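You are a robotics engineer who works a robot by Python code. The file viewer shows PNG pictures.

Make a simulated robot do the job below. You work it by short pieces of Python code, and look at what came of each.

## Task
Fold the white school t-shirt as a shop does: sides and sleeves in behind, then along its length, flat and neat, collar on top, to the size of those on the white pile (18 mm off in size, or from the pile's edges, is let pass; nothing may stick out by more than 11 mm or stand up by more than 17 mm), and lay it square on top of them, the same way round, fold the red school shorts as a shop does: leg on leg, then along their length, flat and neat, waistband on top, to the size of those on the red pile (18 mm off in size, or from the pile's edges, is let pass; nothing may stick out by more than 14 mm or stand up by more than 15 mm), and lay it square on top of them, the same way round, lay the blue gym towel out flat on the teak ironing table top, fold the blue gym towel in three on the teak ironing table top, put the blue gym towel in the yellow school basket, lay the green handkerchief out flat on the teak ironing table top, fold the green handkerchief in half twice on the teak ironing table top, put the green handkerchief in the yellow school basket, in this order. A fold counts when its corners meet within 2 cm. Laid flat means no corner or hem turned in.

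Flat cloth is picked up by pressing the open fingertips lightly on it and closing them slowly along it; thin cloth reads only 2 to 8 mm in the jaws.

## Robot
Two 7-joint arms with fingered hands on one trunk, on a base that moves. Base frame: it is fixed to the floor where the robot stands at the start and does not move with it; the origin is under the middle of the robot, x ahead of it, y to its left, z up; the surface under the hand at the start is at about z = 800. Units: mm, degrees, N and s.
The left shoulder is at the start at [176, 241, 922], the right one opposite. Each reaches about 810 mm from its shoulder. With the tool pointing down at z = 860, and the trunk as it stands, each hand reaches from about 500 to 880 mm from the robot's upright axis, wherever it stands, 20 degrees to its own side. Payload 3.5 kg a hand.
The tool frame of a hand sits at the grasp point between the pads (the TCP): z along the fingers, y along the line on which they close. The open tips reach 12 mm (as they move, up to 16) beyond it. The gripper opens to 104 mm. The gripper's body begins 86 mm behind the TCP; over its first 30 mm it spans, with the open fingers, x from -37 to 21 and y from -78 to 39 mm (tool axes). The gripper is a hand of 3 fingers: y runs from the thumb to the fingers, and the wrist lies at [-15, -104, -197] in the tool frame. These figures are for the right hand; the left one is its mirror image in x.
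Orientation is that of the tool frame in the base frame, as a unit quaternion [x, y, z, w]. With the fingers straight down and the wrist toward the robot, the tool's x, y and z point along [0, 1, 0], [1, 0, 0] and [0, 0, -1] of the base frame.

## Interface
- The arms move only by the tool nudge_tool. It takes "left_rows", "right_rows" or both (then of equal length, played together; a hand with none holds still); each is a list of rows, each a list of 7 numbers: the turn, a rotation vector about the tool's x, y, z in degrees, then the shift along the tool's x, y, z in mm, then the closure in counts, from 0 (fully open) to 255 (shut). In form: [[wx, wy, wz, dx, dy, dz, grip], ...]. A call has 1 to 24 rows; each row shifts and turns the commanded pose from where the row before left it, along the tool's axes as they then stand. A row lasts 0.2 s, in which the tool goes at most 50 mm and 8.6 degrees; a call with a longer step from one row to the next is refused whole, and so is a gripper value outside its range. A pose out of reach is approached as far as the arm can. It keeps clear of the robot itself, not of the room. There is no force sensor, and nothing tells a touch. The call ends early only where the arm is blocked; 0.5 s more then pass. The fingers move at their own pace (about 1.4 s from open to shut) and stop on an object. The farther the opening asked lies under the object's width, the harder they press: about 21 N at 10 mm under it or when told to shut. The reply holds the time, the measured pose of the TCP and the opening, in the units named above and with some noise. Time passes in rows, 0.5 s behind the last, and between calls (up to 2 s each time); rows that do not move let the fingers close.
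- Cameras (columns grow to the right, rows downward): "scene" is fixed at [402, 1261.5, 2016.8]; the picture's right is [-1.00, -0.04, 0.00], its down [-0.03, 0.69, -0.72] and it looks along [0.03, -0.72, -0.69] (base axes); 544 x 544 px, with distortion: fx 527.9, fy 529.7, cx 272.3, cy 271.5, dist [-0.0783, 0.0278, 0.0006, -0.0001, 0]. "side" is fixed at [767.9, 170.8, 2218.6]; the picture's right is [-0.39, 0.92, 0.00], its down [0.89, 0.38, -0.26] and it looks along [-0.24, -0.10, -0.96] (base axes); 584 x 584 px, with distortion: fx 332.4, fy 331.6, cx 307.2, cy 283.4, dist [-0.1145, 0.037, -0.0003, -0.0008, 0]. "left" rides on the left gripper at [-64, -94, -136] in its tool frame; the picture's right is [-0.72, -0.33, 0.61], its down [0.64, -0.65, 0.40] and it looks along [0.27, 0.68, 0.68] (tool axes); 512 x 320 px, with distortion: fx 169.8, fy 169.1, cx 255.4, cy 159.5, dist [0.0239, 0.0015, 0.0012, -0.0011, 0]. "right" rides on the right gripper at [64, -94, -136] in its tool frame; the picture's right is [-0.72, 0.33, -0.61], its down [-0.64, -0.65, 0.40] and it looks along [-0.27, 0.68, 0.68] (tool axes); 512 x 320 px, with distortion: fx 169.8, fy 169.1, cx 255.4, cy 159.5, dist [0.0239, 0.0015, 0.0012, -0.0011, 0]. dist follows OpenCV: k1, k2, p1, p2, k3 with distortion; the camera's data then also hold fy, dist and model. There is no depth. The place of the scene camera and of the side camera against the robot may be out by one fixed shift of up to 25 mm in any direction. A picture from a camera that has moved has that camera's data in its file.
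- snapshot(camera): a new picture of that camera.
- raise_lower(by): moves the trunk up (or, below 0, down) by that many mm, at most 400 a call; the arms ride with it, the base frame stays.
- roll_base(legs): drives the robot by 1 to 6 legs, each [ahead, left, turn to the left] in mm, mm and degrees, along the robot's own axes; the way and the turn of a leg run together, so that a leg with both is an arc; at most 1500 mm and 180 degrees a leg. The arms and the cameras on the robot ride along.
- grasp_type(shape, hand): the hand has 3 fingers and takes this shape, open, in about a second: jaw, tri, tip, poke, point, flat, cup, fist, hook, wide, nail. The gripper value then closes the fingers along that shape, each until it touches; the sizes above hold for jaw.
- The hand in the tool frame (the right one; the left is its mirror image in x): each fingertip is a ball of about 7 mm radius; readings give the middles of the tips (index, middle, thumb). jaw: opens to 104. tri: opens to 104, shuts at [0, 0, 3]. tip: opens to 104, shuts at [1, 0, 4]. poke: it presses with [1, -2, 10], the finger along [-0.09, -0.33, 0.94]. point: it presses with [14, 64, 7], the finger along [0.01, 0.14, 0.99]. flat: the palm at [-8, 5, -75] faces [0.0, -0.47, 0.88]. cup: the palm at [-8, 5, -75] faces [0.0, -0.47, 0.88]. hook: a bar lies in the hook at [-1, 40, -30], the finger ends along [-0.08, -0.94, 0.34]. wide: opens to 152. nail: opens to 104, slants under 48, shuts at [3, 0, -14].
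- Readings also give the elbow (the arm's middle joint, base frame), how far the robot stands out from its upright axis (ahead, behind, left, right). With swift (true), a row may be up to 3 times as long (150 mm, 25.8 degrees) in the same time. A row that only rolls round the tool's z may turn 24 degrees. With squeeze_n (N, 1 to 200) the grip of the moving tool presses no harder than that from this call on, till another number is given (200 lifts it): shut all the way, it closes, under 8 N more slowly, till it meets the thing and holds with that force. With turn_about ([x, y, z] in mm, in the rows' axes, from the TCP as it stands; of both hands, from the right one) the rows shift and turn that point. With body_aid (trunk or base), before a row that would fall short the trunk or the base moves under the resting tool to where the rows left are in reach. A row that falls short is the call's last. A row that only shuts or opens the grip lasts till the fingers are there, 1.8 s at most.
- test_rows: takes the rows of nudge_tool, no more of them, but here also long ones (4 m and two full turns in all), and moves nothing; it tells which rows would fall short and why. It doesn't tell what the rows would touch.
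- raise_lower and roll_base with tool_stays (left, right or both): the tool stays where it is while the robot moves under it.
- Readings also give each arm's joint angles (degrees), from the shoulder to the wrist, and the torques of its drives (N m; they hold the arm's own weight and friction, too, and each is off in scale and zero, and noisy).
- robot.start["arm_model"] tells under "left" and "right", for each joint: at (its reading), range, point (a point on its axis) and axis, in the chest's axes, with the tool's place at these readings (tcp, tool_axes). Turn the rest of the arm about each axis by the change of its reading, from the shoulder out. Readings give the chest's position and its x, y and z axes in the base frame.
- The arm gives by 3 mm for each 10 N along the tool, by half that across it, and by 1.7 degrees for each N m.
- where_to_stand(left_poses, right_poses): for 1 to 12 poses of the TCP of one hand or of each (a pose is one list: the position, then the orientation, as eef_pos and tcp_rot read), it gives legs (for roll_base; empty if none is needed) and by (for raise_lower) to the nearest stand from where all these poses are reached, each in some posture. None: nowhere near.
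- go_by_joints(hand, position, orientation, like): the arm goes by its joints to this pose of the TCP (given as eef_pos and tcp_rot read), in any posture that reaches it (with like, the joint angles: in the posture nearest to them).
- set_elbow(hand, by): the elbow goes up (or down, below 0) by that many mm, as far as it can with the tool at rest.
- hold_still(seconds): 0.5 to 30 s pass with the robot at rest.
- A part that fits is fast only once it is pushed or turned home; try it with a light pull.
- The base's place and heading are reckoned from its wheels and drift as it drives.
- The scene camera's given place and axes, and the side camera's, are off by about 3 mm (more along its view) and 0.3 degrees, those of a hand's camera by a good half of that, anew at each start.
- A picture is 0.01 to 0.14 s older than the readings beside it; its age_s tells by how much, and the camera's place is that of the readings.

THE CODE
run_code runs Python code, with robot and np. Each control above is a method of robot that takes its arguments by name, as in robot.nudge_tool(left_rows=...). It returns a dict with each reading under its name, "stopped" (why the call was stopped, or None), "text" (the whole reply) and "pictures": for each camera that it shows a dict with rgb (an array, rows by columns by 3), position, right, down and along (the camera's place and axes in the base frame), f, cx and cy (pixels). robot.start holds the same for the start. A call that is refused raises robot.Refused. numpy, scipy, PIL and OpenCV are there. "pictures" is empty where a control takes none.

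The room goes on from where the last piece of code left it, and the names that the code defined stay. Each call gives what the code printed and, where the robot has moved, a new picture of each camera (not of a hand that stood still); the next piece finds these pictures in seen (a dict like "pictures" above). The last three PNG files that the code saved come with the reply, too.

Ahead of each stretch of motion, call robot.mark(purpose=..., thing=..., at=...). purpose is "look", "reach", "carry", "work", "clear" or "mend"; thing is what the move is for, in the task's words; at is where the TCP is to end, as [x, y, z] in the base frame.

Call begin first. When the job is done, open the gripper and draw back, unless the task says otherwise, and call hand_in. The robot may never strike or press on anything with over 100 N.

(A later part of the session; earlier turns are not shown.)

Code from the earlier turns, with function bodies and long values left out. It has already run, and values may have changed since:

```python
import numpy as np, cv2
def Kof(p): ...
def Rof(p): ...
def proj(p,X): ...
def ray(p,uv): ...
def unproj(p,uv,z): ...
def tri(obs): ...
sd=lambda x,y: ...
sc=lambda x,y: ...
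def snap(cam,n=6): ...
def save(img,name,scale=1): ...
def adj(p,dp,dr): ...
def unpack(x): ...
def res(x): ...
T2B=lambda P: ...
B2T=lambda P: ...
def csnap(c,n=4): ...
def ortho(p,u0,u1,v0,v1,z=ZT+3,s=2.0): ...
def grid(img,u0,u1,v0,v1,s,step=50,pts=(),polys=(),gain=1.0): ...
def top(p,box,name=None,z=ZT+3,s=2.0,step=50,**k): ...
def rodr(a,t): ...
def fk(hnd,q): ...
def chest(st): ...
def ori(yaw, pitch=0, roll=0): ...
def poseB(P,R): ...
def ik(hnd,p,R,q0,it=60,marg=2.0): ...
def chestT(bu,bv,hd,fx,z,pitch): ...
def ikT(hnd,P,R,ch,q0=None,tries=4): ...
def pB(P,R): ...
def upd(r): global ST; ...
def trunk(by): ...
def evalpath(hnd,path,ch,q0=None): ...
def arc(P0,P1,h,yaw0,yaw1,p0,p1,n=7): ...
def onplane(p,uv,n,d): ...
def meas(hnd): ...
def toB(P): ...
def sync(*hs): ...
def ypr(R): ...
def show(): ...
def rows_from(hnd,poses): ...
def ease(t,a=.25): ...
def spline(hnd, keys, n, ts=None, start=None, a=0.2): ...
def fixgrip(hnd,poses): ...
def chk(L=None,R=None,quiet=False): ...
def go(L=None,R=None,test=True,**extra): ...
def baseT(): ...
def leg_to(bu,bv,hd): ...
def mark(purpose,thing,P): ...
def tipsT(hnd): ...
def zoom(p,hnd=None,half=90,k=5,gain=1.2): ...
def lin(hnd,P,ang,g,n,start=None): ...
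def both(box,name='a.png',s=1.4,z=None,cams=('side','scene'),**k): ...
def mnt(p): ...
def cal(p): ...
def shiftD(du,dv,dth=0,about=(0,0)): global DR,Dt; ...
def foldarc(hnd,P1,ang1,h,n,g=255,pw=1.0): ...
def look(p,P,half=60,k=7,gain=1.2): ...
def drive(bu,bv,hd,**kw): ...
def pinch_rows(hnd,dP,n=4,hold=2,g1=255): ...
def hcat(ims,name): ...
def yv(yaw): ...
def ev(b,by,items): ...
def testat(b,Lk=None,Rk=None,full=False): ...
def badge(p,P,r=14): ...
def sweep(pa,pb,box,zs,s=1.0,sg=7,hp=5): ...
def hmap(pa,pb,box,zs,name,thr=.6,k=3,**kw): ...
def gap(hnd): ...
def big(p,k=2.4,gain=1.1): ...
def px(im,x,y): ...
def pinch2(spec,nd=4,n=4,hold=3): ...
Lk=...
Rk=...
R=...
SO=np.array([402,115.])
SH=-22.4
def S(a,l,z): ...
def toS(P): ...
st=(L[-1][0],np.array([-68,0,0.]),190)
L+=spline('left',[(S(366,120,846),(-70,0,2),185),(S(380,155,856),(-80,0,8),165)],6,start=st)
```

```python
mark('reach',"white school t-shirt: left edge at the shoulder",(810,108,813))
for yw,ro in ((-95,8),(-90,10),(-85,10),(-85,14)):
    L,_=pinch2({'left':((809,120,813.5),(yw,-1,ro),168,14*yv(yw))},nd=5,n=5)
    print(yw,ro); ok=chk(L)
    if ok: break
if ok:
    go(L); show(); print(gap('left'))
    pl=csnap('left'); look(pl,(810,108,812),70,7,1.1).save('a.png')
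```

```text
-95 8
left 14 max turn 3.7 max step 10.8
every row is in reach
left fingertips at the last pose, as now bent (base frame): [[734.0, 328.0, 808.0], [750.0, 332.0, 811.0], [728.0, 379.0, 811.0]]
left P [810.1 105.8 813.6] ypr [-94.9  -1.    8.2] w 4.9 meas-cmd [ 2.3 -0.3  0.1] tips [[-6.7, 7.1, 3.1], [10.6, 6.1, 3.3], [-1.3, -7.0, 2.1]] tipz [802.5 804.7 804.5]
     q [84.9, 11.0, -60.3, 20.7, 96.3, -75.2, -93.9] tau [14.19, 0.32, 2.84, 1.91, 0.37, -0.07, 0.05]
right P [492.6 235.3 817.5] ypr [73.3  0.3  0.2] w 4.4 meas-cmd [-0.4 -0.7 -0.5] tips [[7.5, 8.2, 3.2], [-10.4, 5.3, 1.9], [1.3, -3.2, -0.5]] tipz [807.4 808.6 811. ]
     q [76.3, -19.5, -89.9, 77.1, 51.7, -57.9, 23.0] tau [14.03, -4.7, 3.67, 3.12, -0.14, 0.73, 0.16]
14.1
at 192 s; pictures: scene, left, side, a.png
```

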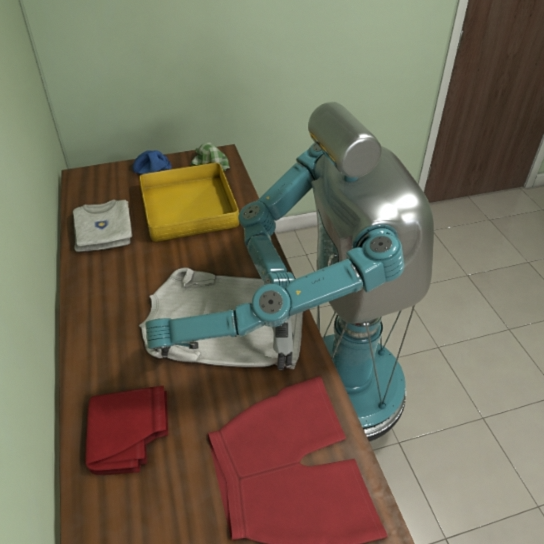

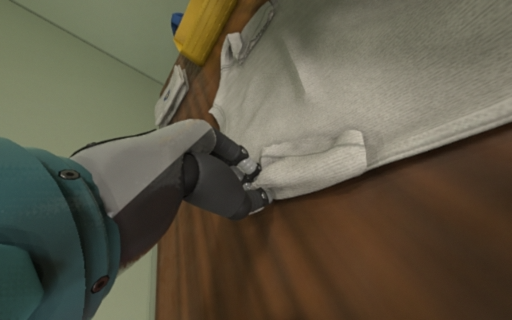

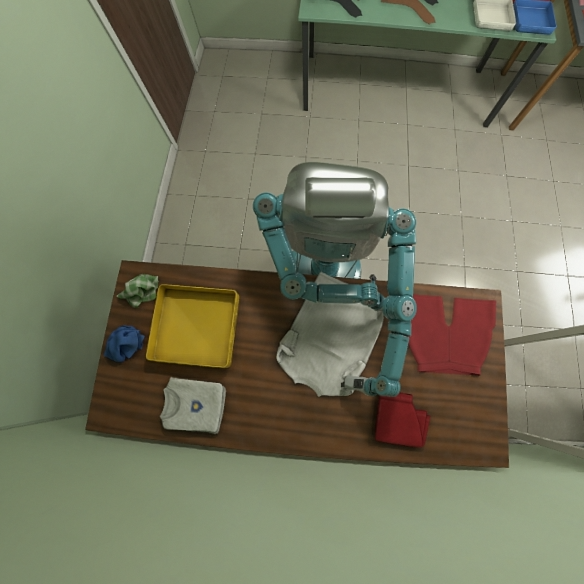

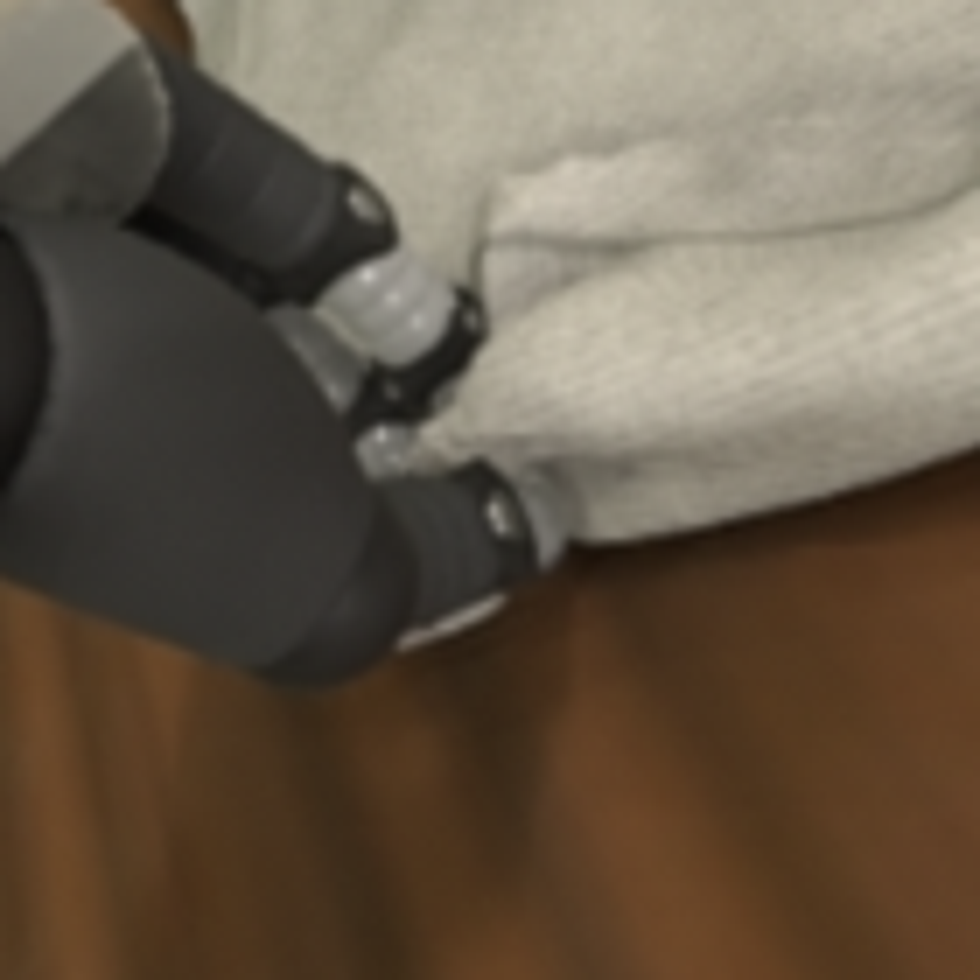

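```python
print(toS(meas('left')[0]),toS(meas('right')[0]))
mark('work',"white school t-shirt: left side fold",S(382,100,854))
L=spline('left',[(S(382,135,838),(-95,0,8),255),(S(382,102,854),(-95,0,8),255)],7)
R=spline('right',[(S(36,135,846),(76,0,0),255),(S(36,100,860),(78,0,0),255)],7)
if chk(L,R):
    go(L,R); show(); print(gap('left'),gap('right'))
    pl=csnap('left'); pr=csnap('right')
    big(pl,2).save('b.png'); big(pr,1.8,1.3).save('c.png')
    ps,pc=both((300,920,-260,300),s=1.6,z=806)
```

```text
[380.8 147. ] [ 38.  145.7]
left 7 max turn 0.5 max step 11.9
right 7 max turn 1.2 max step 13.0
every row is in reach
left fingertips at the last pose, as now bent (base frame): [[730.0, 301.0, 850.0], [746.0, 306.0, 853.0], [731.0, 316.0, 852.0]]
right fingertips at the last pose, as now bent (base frame): [[378.0, 339.0, 857.0], [396.0, 339.0, 858.0], [386.0, 329.0, 860.0]]
left P [796.3  63.1 854.5] ypr [-95.3   0.1   7.7] w 0.2 meas-cmd [ 2.2 -0.6  0.5] tips [[-8.9, 7.2, 3.9], [9.5, 1.9, 3.1], [-2.5, -5.8, 1.9]] tipz [842.4 845.7 845.3]
     q [84.2, 15.0, -60.2, 39.5, 94.2, -75.3, -78.6] tau [15.09, -0.04, 4.14, 2.08, 0.56, 0.09, 0.0]
right P [473.5 194.9 860. ] ypr [77.8  0.2 -0. ] w 4.4 meas-cmd [ 0.1  1.2 -0. ] tips [[7.5, 8.2, 3.2], [-10.4, 5.3, 1.9], [1.3, -3.2, -0.5]] tipz [849.8 851.1 853.5]
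     q [79.9, -11.7, -86.2, 92.8, 55.4, -64.2, 23.1] tau [14.99, -3.22, 4.16, 2.55, -0.08, 0.59, 0.08]
13.0 11.399999999999999
at 194 s; pictures: scene, right, left, side, b.png, c.png, a.png
```

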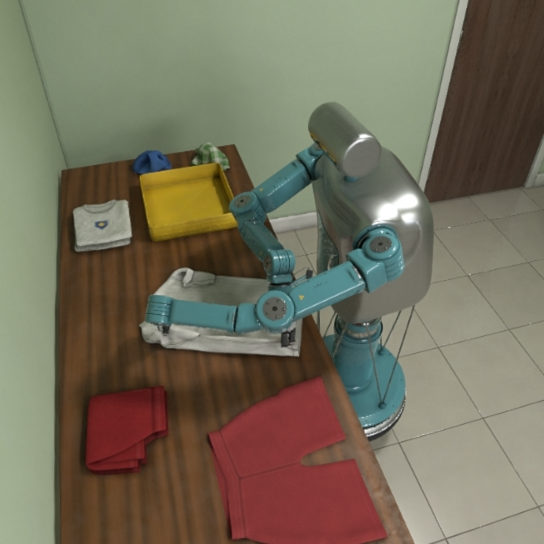

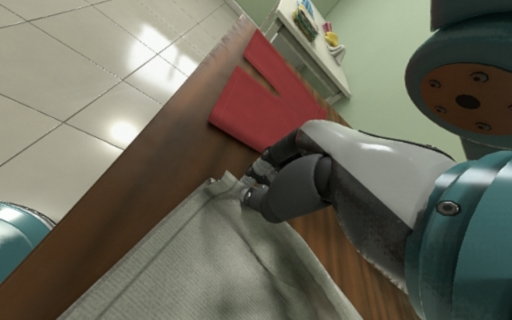

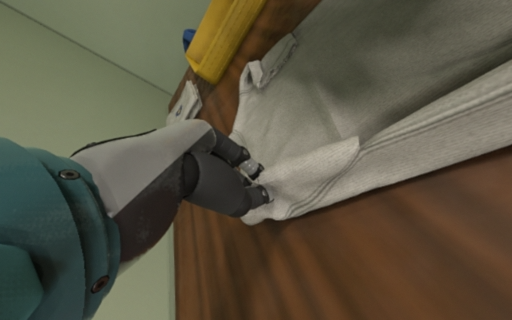

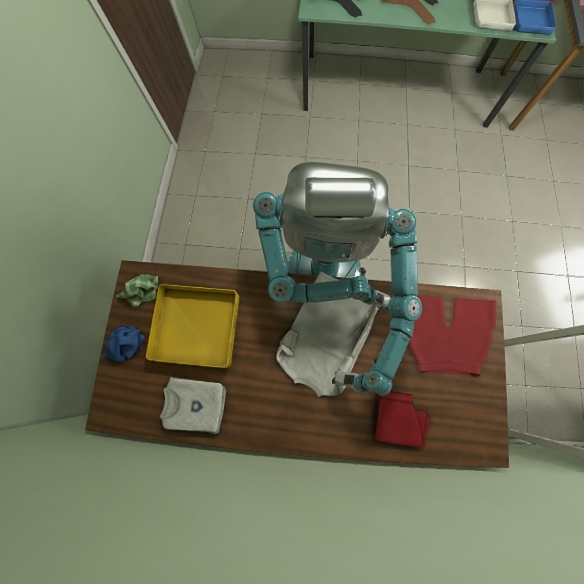

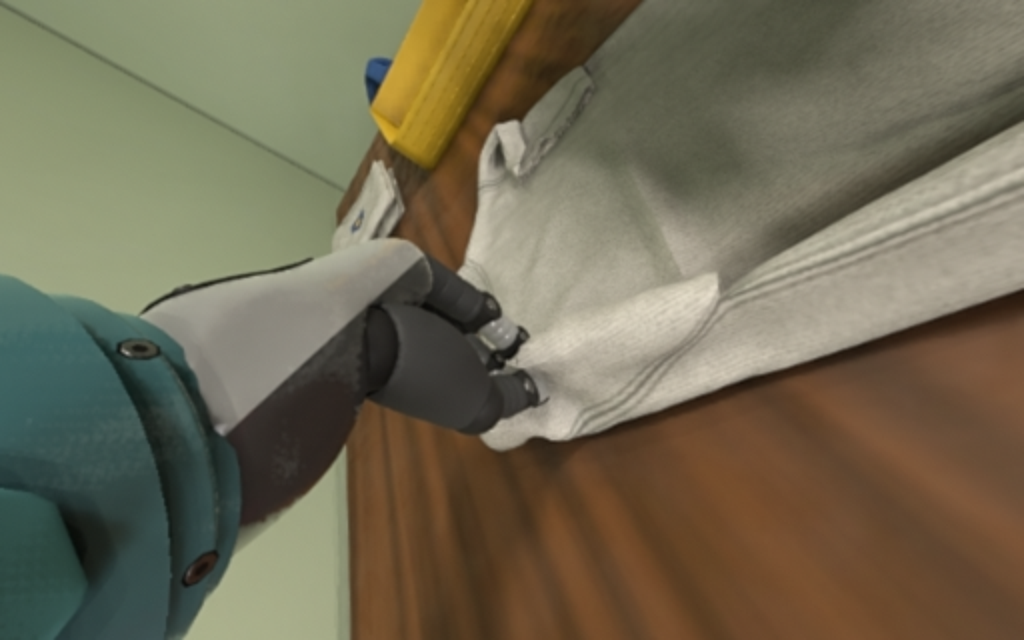

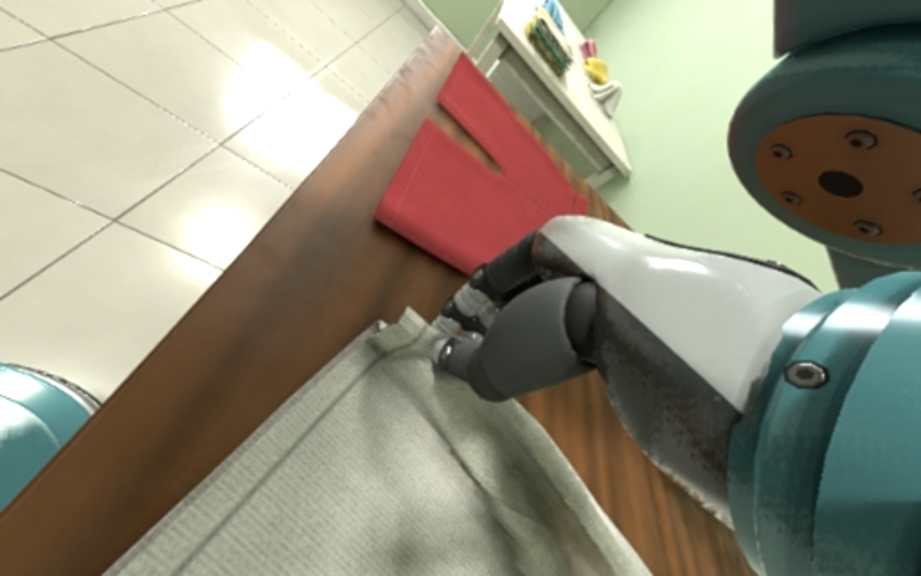

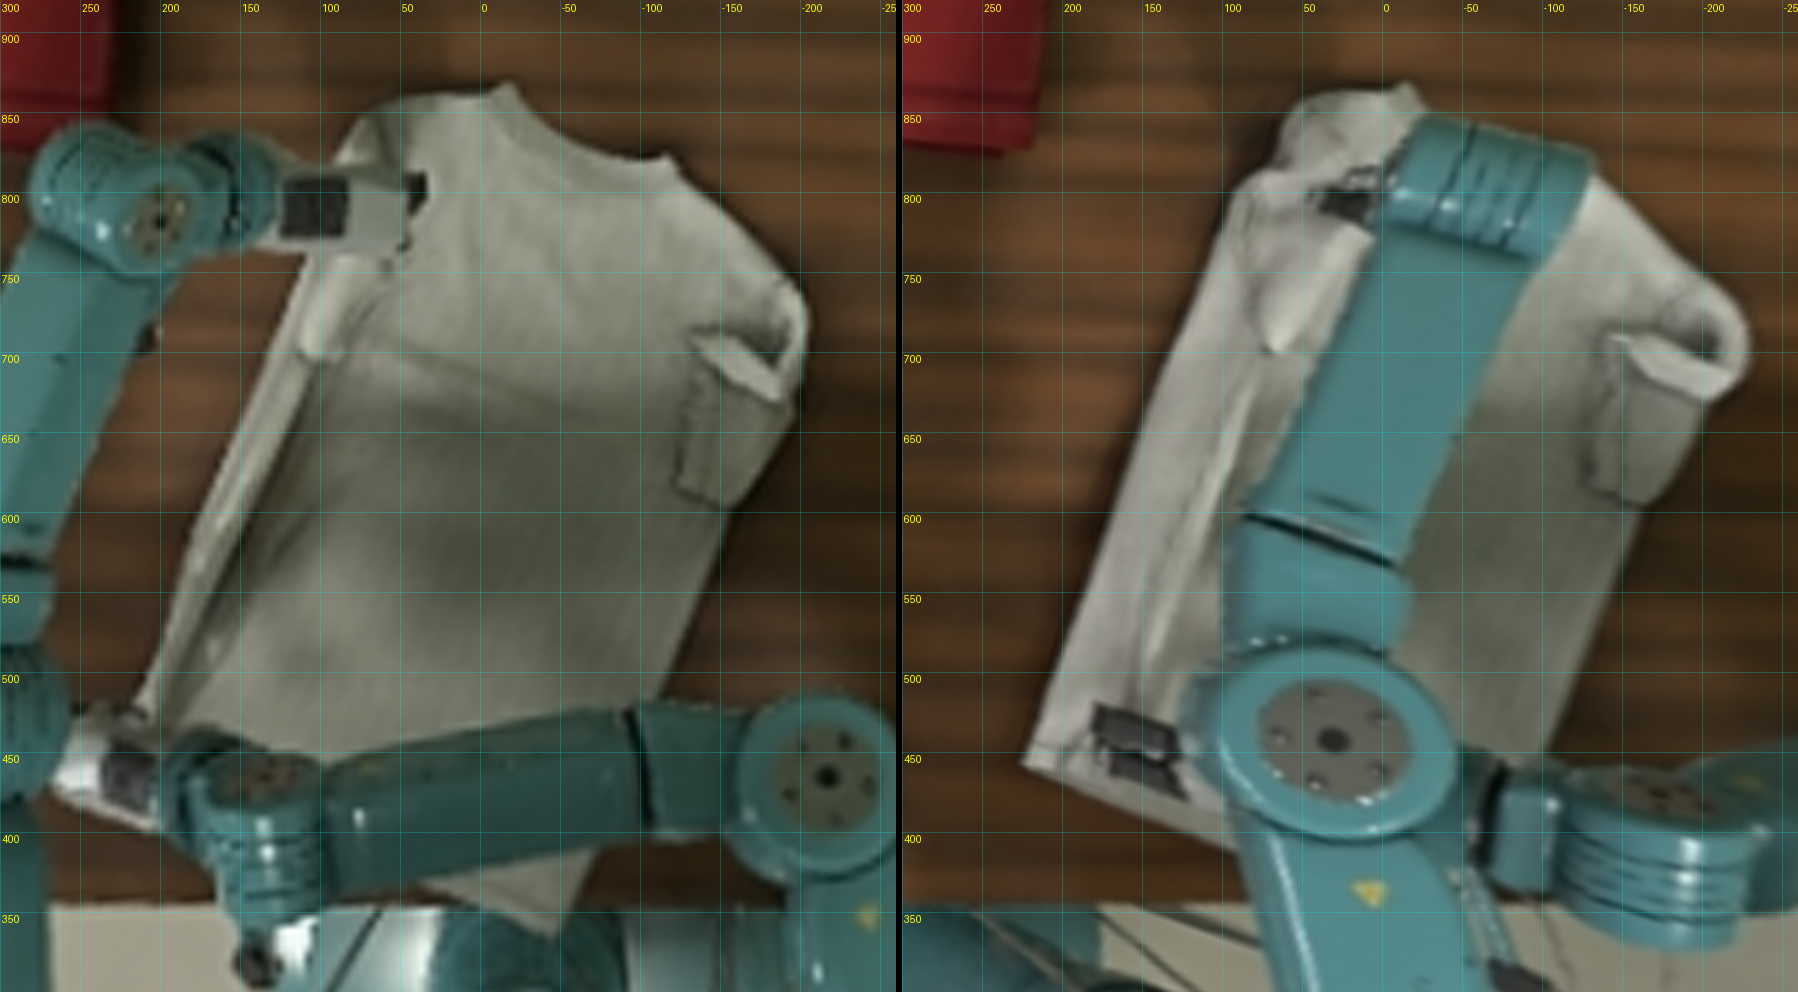

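```python
mark('work',"white school t-shirt: left side fold",S(383,14,826))
L=spline('left',[(S(383,50,848),(-95,0,8),255),(S(383,14,826),(-95,0,8),255)],8)
R=spline('right',[(S(35,62,850),(78,0,0),255),(S(34,38,822),(78,0,0),255)],8)
def sview(p,box=(-30,510,-200,200),z=806,s=1.7,step=50,gain=1.0):
    a=np.arange(box[1],box[0],-1/s); l=np.arange(box[3],box[2],-1/s); A,Lm=np.meshgrid(a,l,indexing='ij')
    P=SO+A[...,None]*yv(SH)[:2]+Lm[...,None]*yv(SH+90)[:2]; P=np.dstack([P,np.full(A.shape,z)]).reshape(-1,3)
    uv=proj(p,T2B(P)).reshape(A.shape+(2,)).astype(np.float32)
    im=cv2.remap(np.asarray(p['rgb'],np.float32),uv[...,0],uv[...,1],cv2.INTER_CUBIC)
    return grid(np.clip(im*gain,0,255),*box,s,step)
if chk(L,R):
    go(L,R); show(); print(gap('left'),gap('right'))
    pl=csnap('left'); pr=csnap('right'); ps=csnap('side'); pc=csnap('scene')
    big(pl,2).save('b.png'); big(pr,1.8,1.3).save('c.png')
    hcat([sview(ps,z=808),sview(pc,z=808)],'a.png')
```

```text
left 8 max turn 0.0 max step 14.8
right 8 max turn 0.0 max step 12.0
every row is in reach
left fingertips at the last pose, as now bent (base frame): [[723.0, 213.0, 821.0], [740.0, 223.0, 825.0], [724.0, 227.0, 824.0]]
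right fingertips at the last pose, as now bent (base frame): [[371.0, 277.0, 819.0], [389.0, 277.0, 820.0], [379.0, 267.0, 822.0]]
left P [762.4 -16.7 824.9] ypr [-95.3  -0.    7.9] w 0.2 meas-cmd [ 1.   1.3 -1.1] tips [[-8.7, 7.5, 2.9], [11.1, 0.5, 3.2], [-2.5, -5.8, 1.9]] tipz [813.8 816.2 815.7]
     q [80.1, 11.2, -64.8, 49.7, 90.5, -67.1, -66.7] tau [13.77, -0.44, 5.22, 2.16, 0.52, 0.27, 0.02]
right P [446.6 136.4 820.9] ypr [77.8  0.1 -0.1] w 4.4 meas-cmd [-1.4 -0.8 -1.1] tips [[7.5, 8.2, 3.2], [-10.4, 5.3, 1.9], [1.3, -3.2, -0.5]] tipz [810.7 812.  814.4]
     q [76.0, -0.8, -91.2, 107.5, 48.4, -63.5, 29.0] tau [13.97, -3.43, 4.01, 2.94, -0.11, 0.57, 0.13]
13.3 11.399999999999999
at 197 s; pictures: scene, right, left, side, b.png, c.png, a.png
```

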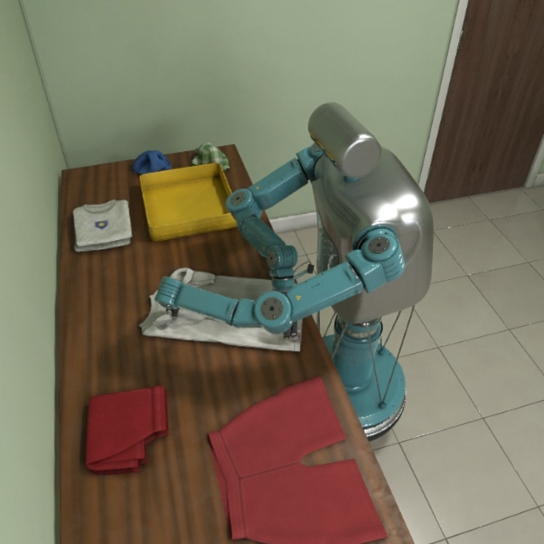

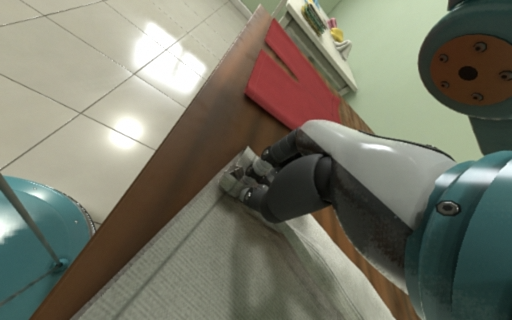

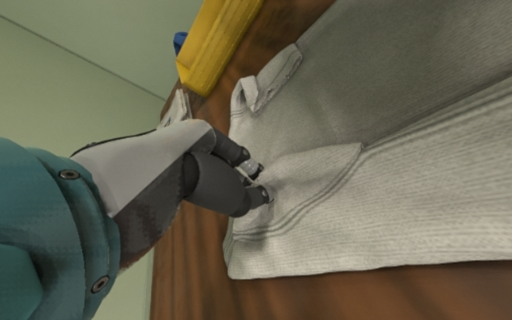

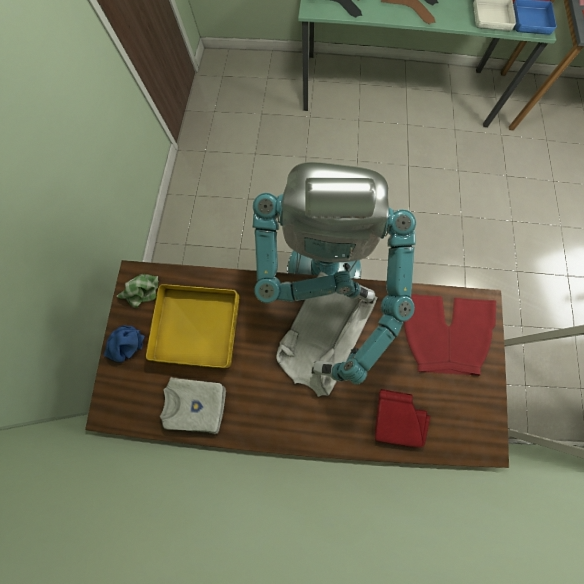

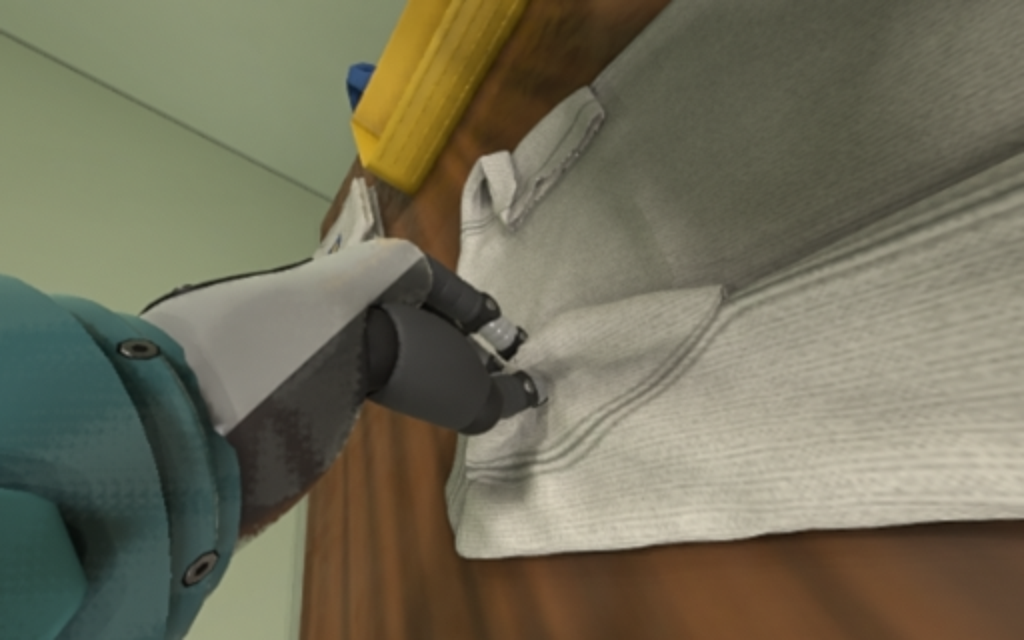

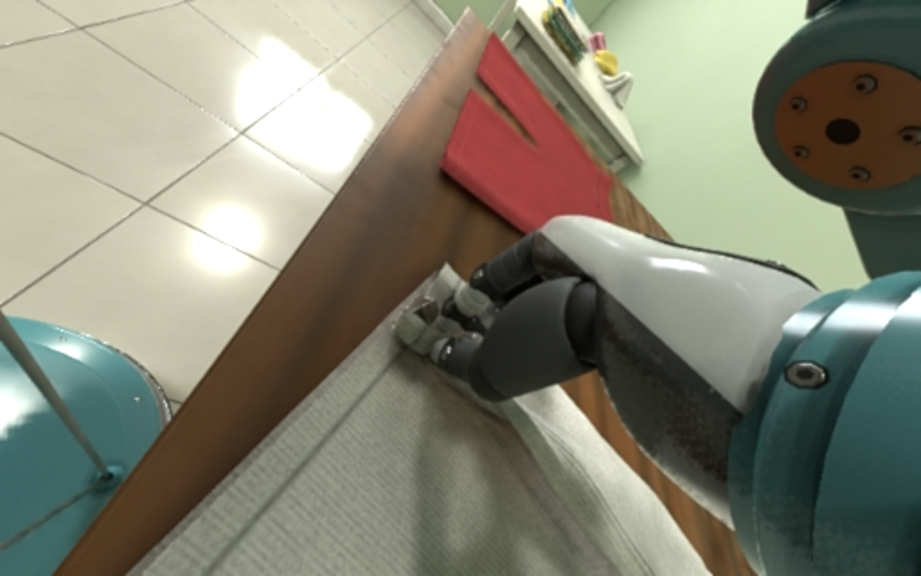

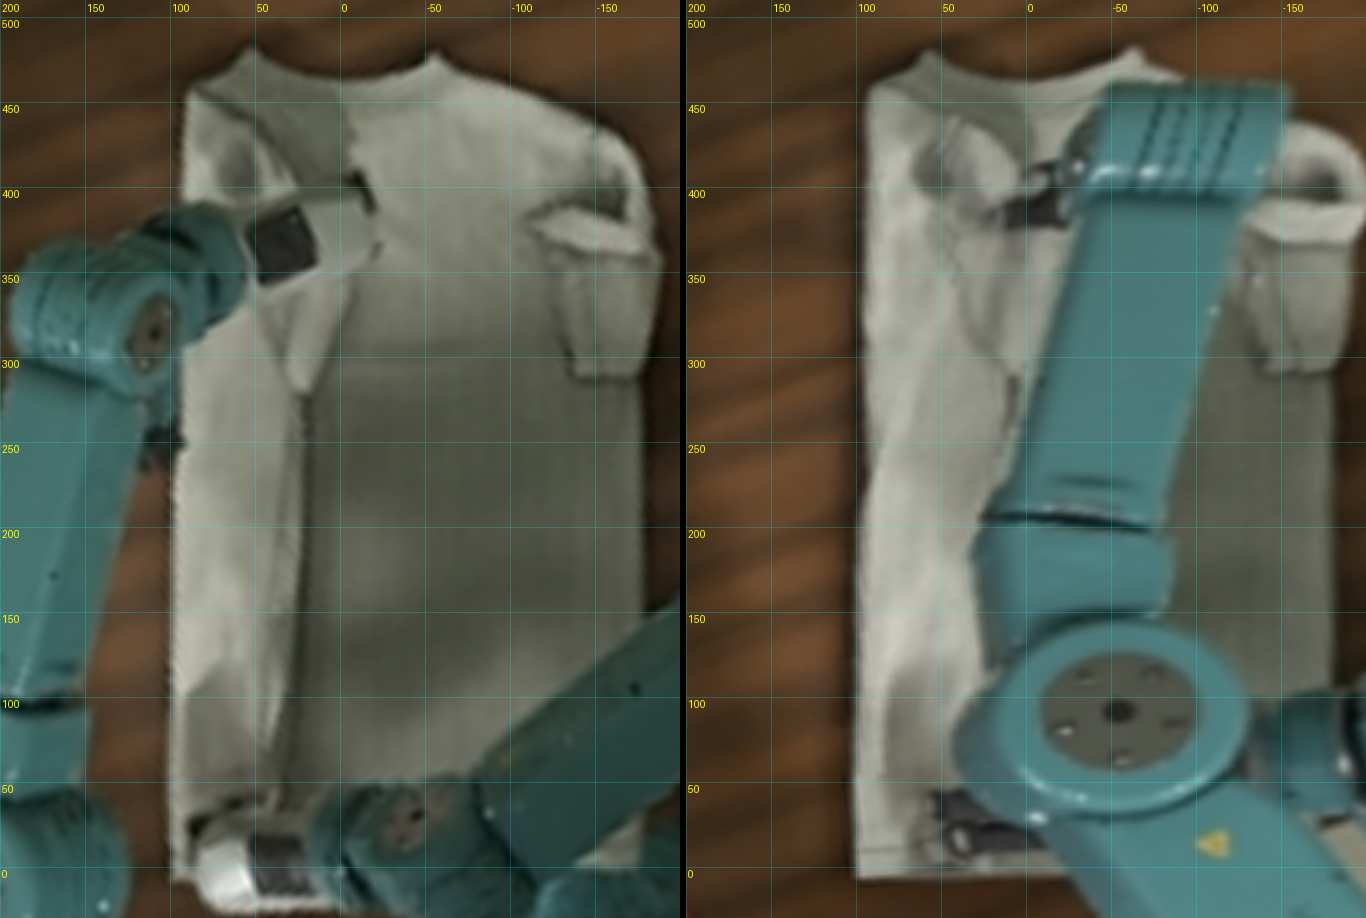

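```python
mark('clear',"white school t-shirt: left side",S(385,5,865))
L=spline('left',[(S(384,22,825),(-95,0,8),255)],2,a=0)
L+=spline('left',[(S(384,18,826),(-95,0,8),200)],3,start=(L[-1][0],np.array([-95,0,8.]),255),a=0); L+=[L[-1]]
L+=spline('left',[(S(384,12,845),(-93,0,6),200),(S(375,10,885),(-88,0,3),200)],6,start=(L[-1][0],np.array([-95,0,8.]),200))
R=spline('right',[(S(33,36,821),(78,0,0),255)],2,a=0)
R+=spline('right',[(S(33,28,822),(80,0,0),200)],3,start=(R[-1][0],np.array([78,0,0.]),255),a=0); R+=[R[-1]]
R+=spline('right',[(S(34,5,823),(84,0,0),200),(S(45,-20,850),(86,0,0),200),(S(70,-45,880),(86,0,0),200)],6,start=(R[-1][0],np.array([80,0,0.]),200))
if chk(L,R):
    go(L,R); show()
    pl=csnap('left'); pr=csnap('right'); ps=csnap('side'); pc=csnap('scene')
    big(pl,2).save('b.png'); big(pr,1.8,1.3).save('c.png')
    hcat([sview(ps,z=808),sview(pc,z=808)],'a.png')
```

```text
left 12 max turn 1.8 max step 12.7
right 12 max turn 2.7 max step 24.1
every row is in reach
left fingertips at the last pose, as now bent (base frame): [[715.0, 209.0, 881.0], [731.0, 221.0, 883.0], [715.0, 222.0, 883.0]]
right fingertips at the last pose, as now bent (base frame): [[400.0, 190.0, 876.0], [418.0, 193.0, 877.0], [410.0, 181.0, 879.0]]
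left P [753.2 -17.7 886.2] ypr [-88.4  -0.2   3.1] w 20.9 meas-cmd [0.7 1.  1.2] tips [[-5.6, 17.9, 4.6], [10.8, 19.2, 3.8], [0.0, -19.6, 3.8]] tipz [874.3 875.9 875.5]
     q [84.6, 13.6, -63.3, 56.8, 89.5, -72.1, -50.6] tau [13.65, 0.51, 5.21, 2.39, 0.29, 0.39, 0.06]
right P [448.1  46.7 879.6] ypr [85.9  0.1  0.2] w 22.6 meas-cmd [-1.5 -0.1 -0.4] tips [[5.8, 18.3, 4.3], [-10.9, 18.3, 4.1], [0.3, -19.1, 3.7]] tipz [868.4 868.5 868.9]
     q [83.3, 16.0, -84.8, 123.7, 64.9, -63.9, 18.0] tau [15.48, -1.71, 3.82, 1.87, -0.05, 0.66, 0.15]
at 200 s; pictures: scene, right, left, side, b.png, c.png, a.png
```

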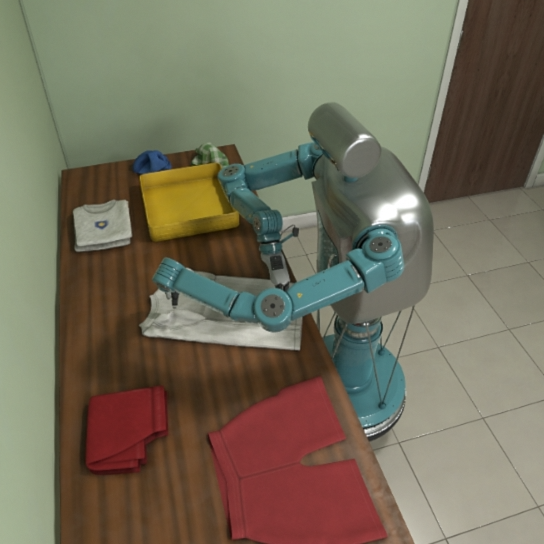

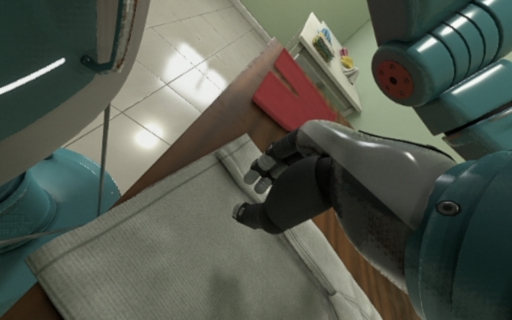

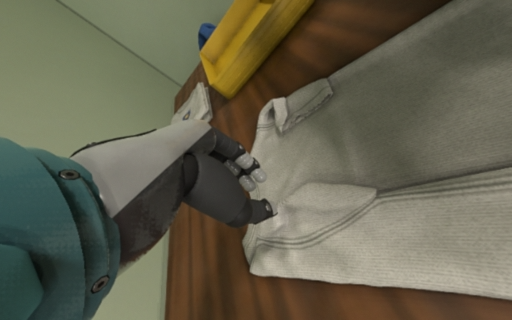

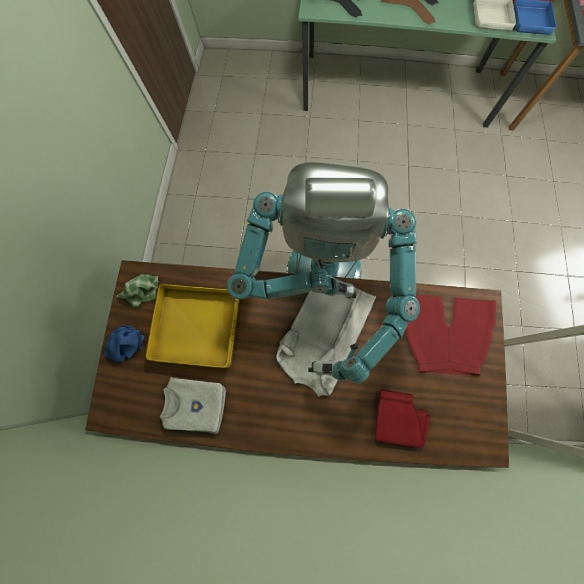

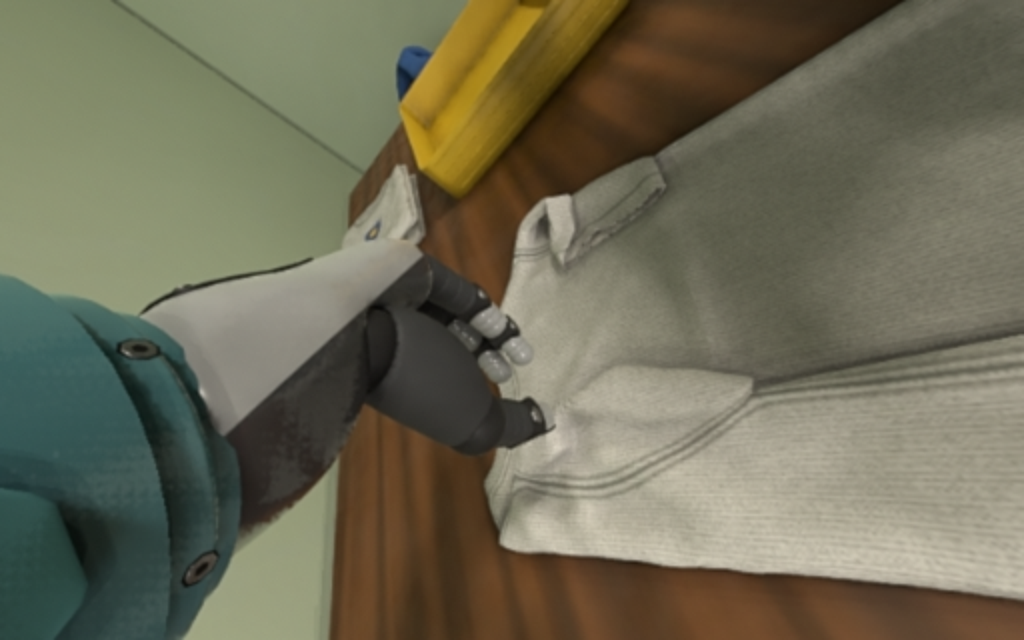

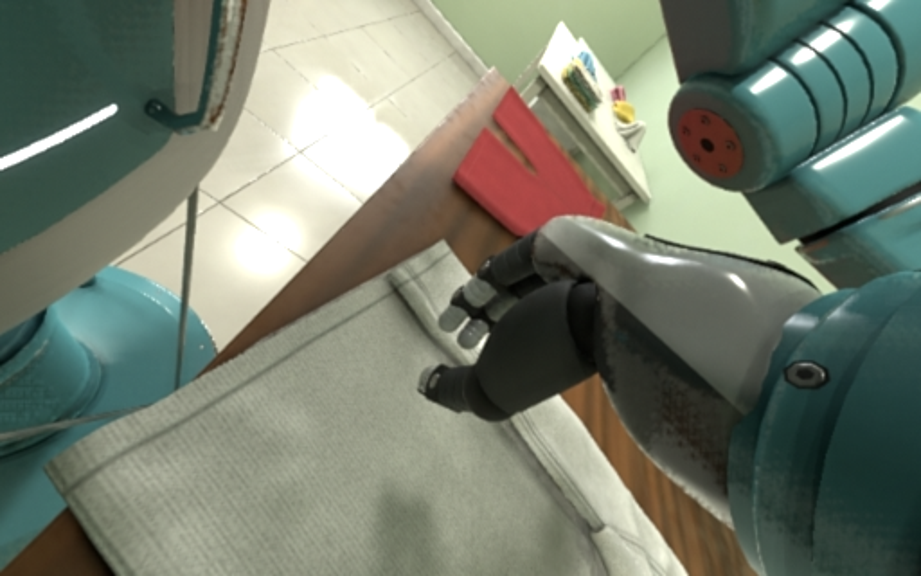

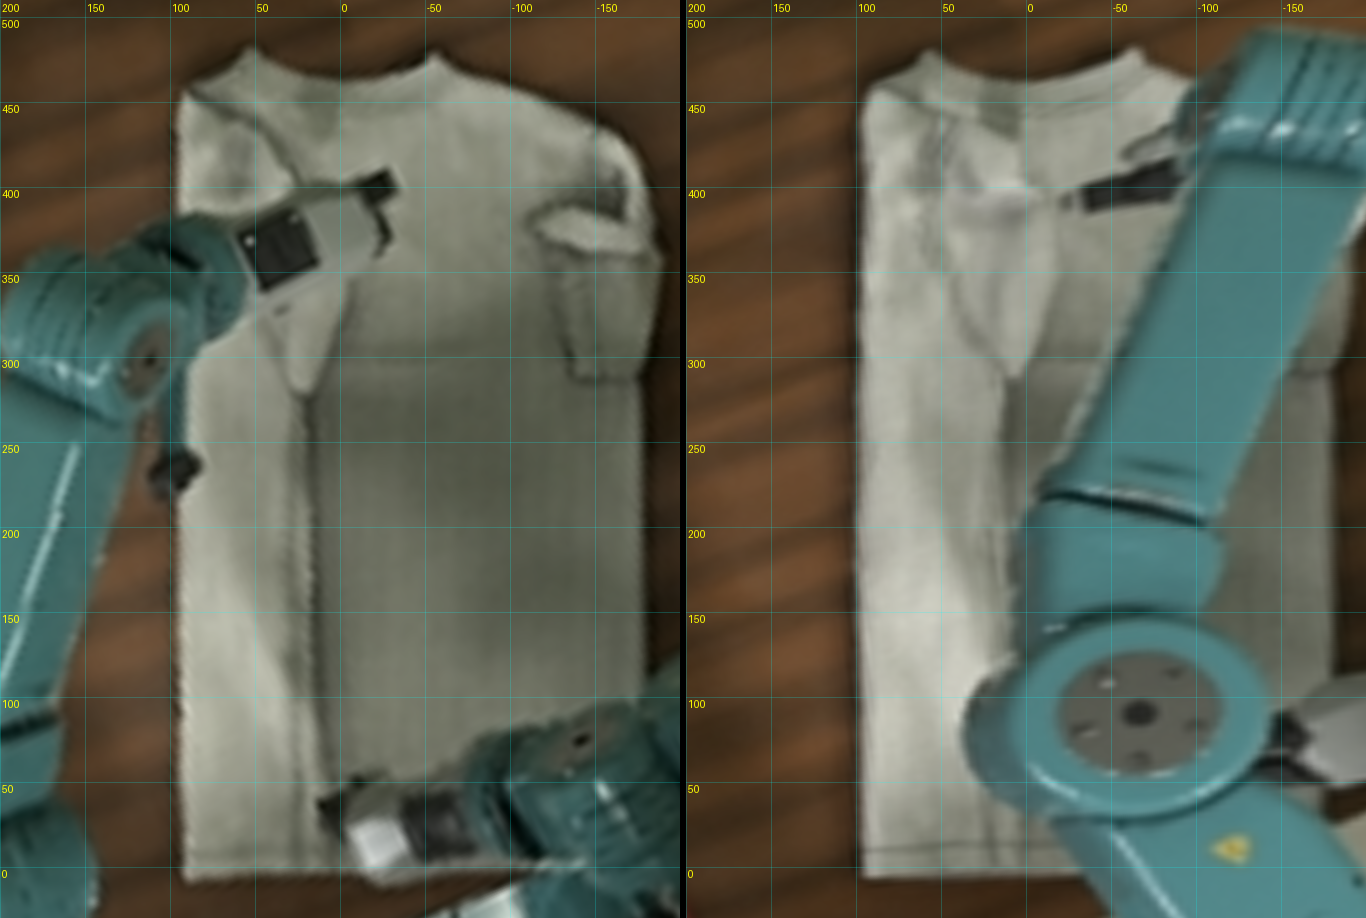

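```python
hcat([look(pl,S(385,-150,812),35,13,1.1),look(pc,S(385,-150,812),24,19,1.1)],'a.png')
print(S(45,-150,812),S(385,-160,812))
Lk=[((385,-42,812),(-105,0,0)),((420,-130,820),(-98,0,0)),((450,-208,820),(-88,0,0)),((450,-155,860),(-88,0,0)),((450,-95,820),(-88,0,0))]
Rk=[((697,-180,812),(62,0,0)),((745,-195,820),(72,0,-4)),((790,-208,820),(80,0,-8)),((790,-155,855),(80,0,-8)),((790,-75,825),(80,0,-8))]
for b in [(85,-90,-5),(100,-60,-8),(105,-100,-5),(110,-60,-12),(120,-20,-15),(100,-130,0)]:
    print(b,testat(b,Lk,Rk))
```

```text
[386.44401506 -40.83007198 812.        ] [ 696.97896272 -179.63946027  812.        ]
(85, -90, -5) right hand would fall short: row 3, 4, 5 (row 3: the arm is stretched; short by 34.0 mm and 6.0 degrees; the last pose is in reach with the trunk move
(100, -60, -8) right hand would fall short: row 3, 4, 5 (row 3: the arm is stretched; short by 31.0 mm and 5.0 degrees; the last pose is in reach with the trunk move
(105, -100, -5) right hand would fall short: row 3, 4, 5 (row 3: the arm is stretched; short by 15.0 mm and 3.0 degrees; the last pose is in reach with the trunk move
(110, -60, -12) right hand would fall short: row 3, 4, 5 (row 3: the arm is stretched; short by 40.0 mm and 7.0 degrees; the last pose is in reach with the trunk move
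(120, -20, -15) right hand would fall short: row 3, 4, 5 (row 3: the arm is stretched; short by 43.0 mm and 8.0 degrees; the last pose is in reach with the trunk move
(100, -130, 0) right hand would fall short: row 5 (row 5: the arm is stretched; short by 86.0 mm and 0.0 degrees; the last pose is in reach with the trunk moved by -
at 200 s; pictures: scene, side, a.png
```

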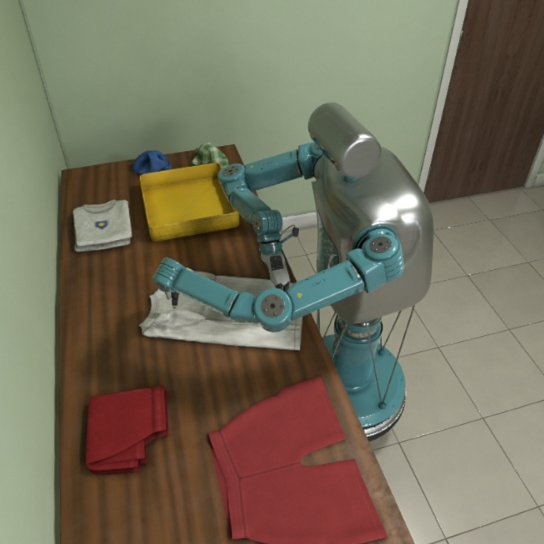

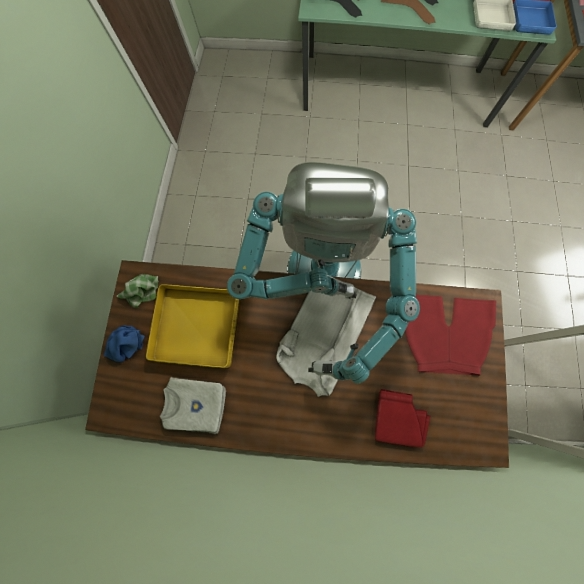

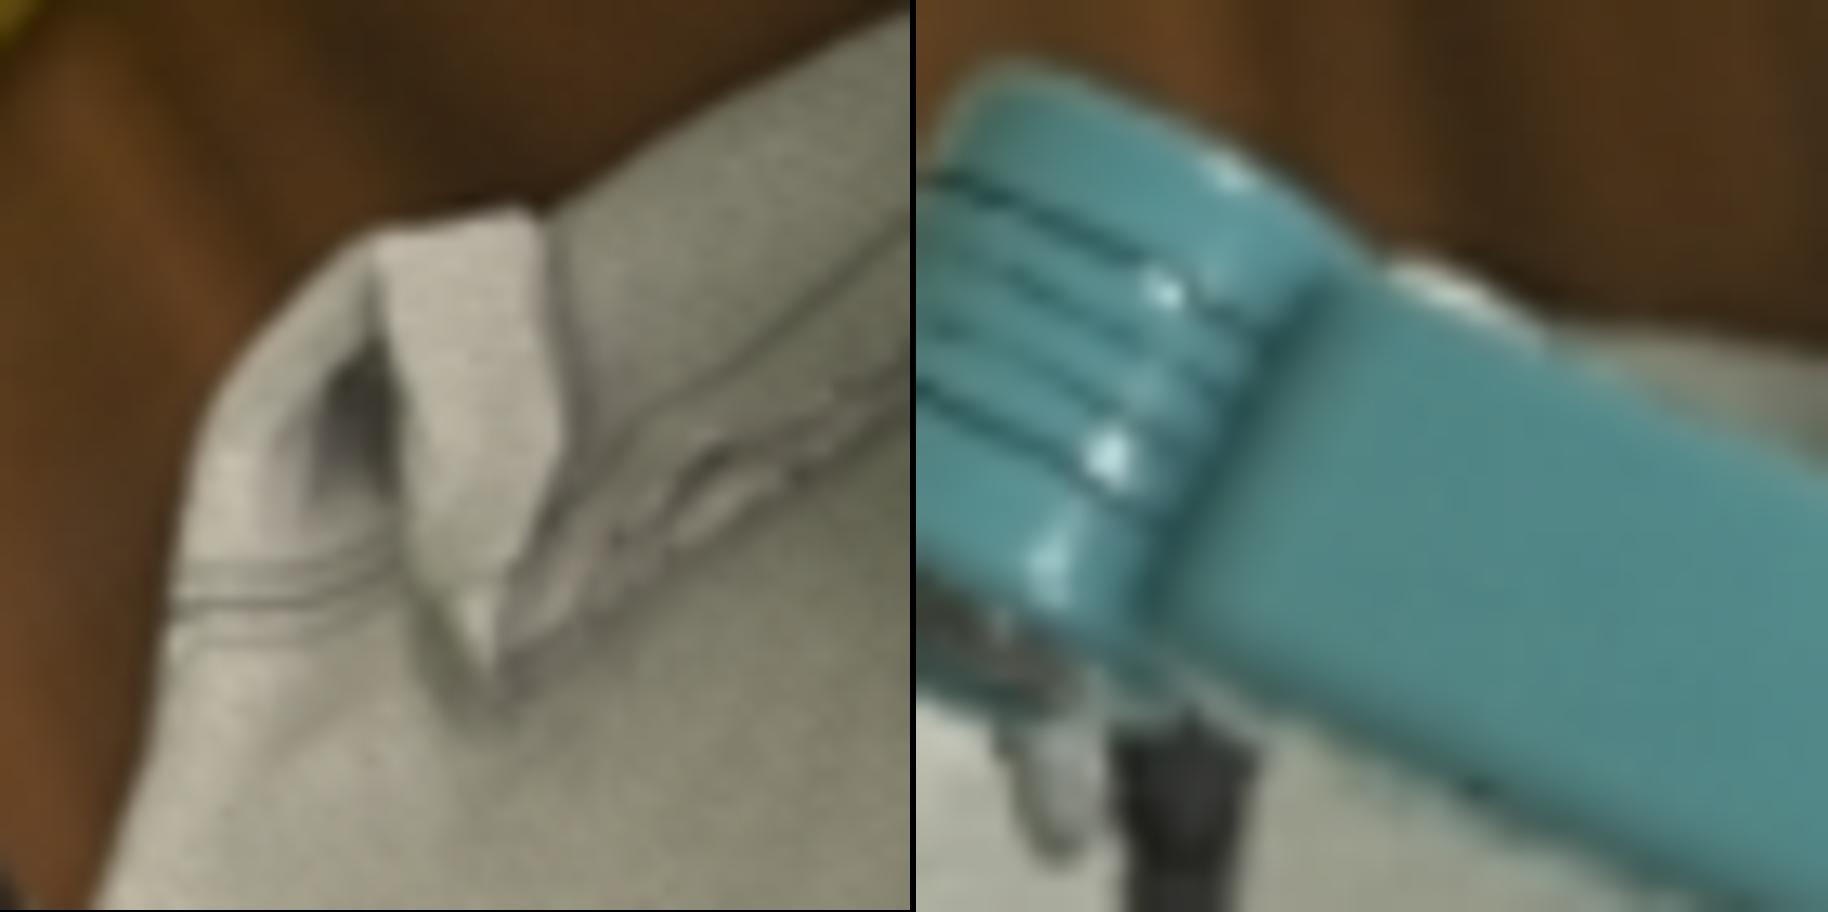

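```python
Lk=[((385,-42,812),(-105,0,0)),((420,-130,820),(-98,0,0)),((443,-208,820),(-90,0,0)),((443,-155,860),(-90,0,0)),((443,-95,820),(-90,0,0))]
Rk=[((697,-180,812),(56,0,0)),((745,-195,820),(64,0,-4)),((783,-208,820),(72,0,-8)),((783,-155,855),(72,0,-8)),((783,-75,825),(72,0,-8))]
for b in [(105,-100,-5),(110,-100,0),(115,-90,-3),(120,-100,0),(120,-80,0),(125,-70,0),(130,-60,0)]:
    print(b,testat(b,Lk,Rk))
```

```text
(105, -100, -5) right hand would fall short: row 5 (row 5: the arm is stretched; short by 51.0 mm and 0.0 degrees; the last pose is in reach with the trunk moved by -
(110, -100, 0) every row is in reach
(115, -90, -3) every row is in reach
(120, -100, 0) every row is in reach
(120, -80, 0) every row is in reach
(125, -70, 0) every row is in reach
(130, -60, 0) every row is in reach
at 200 s; pictures: scene, side
```

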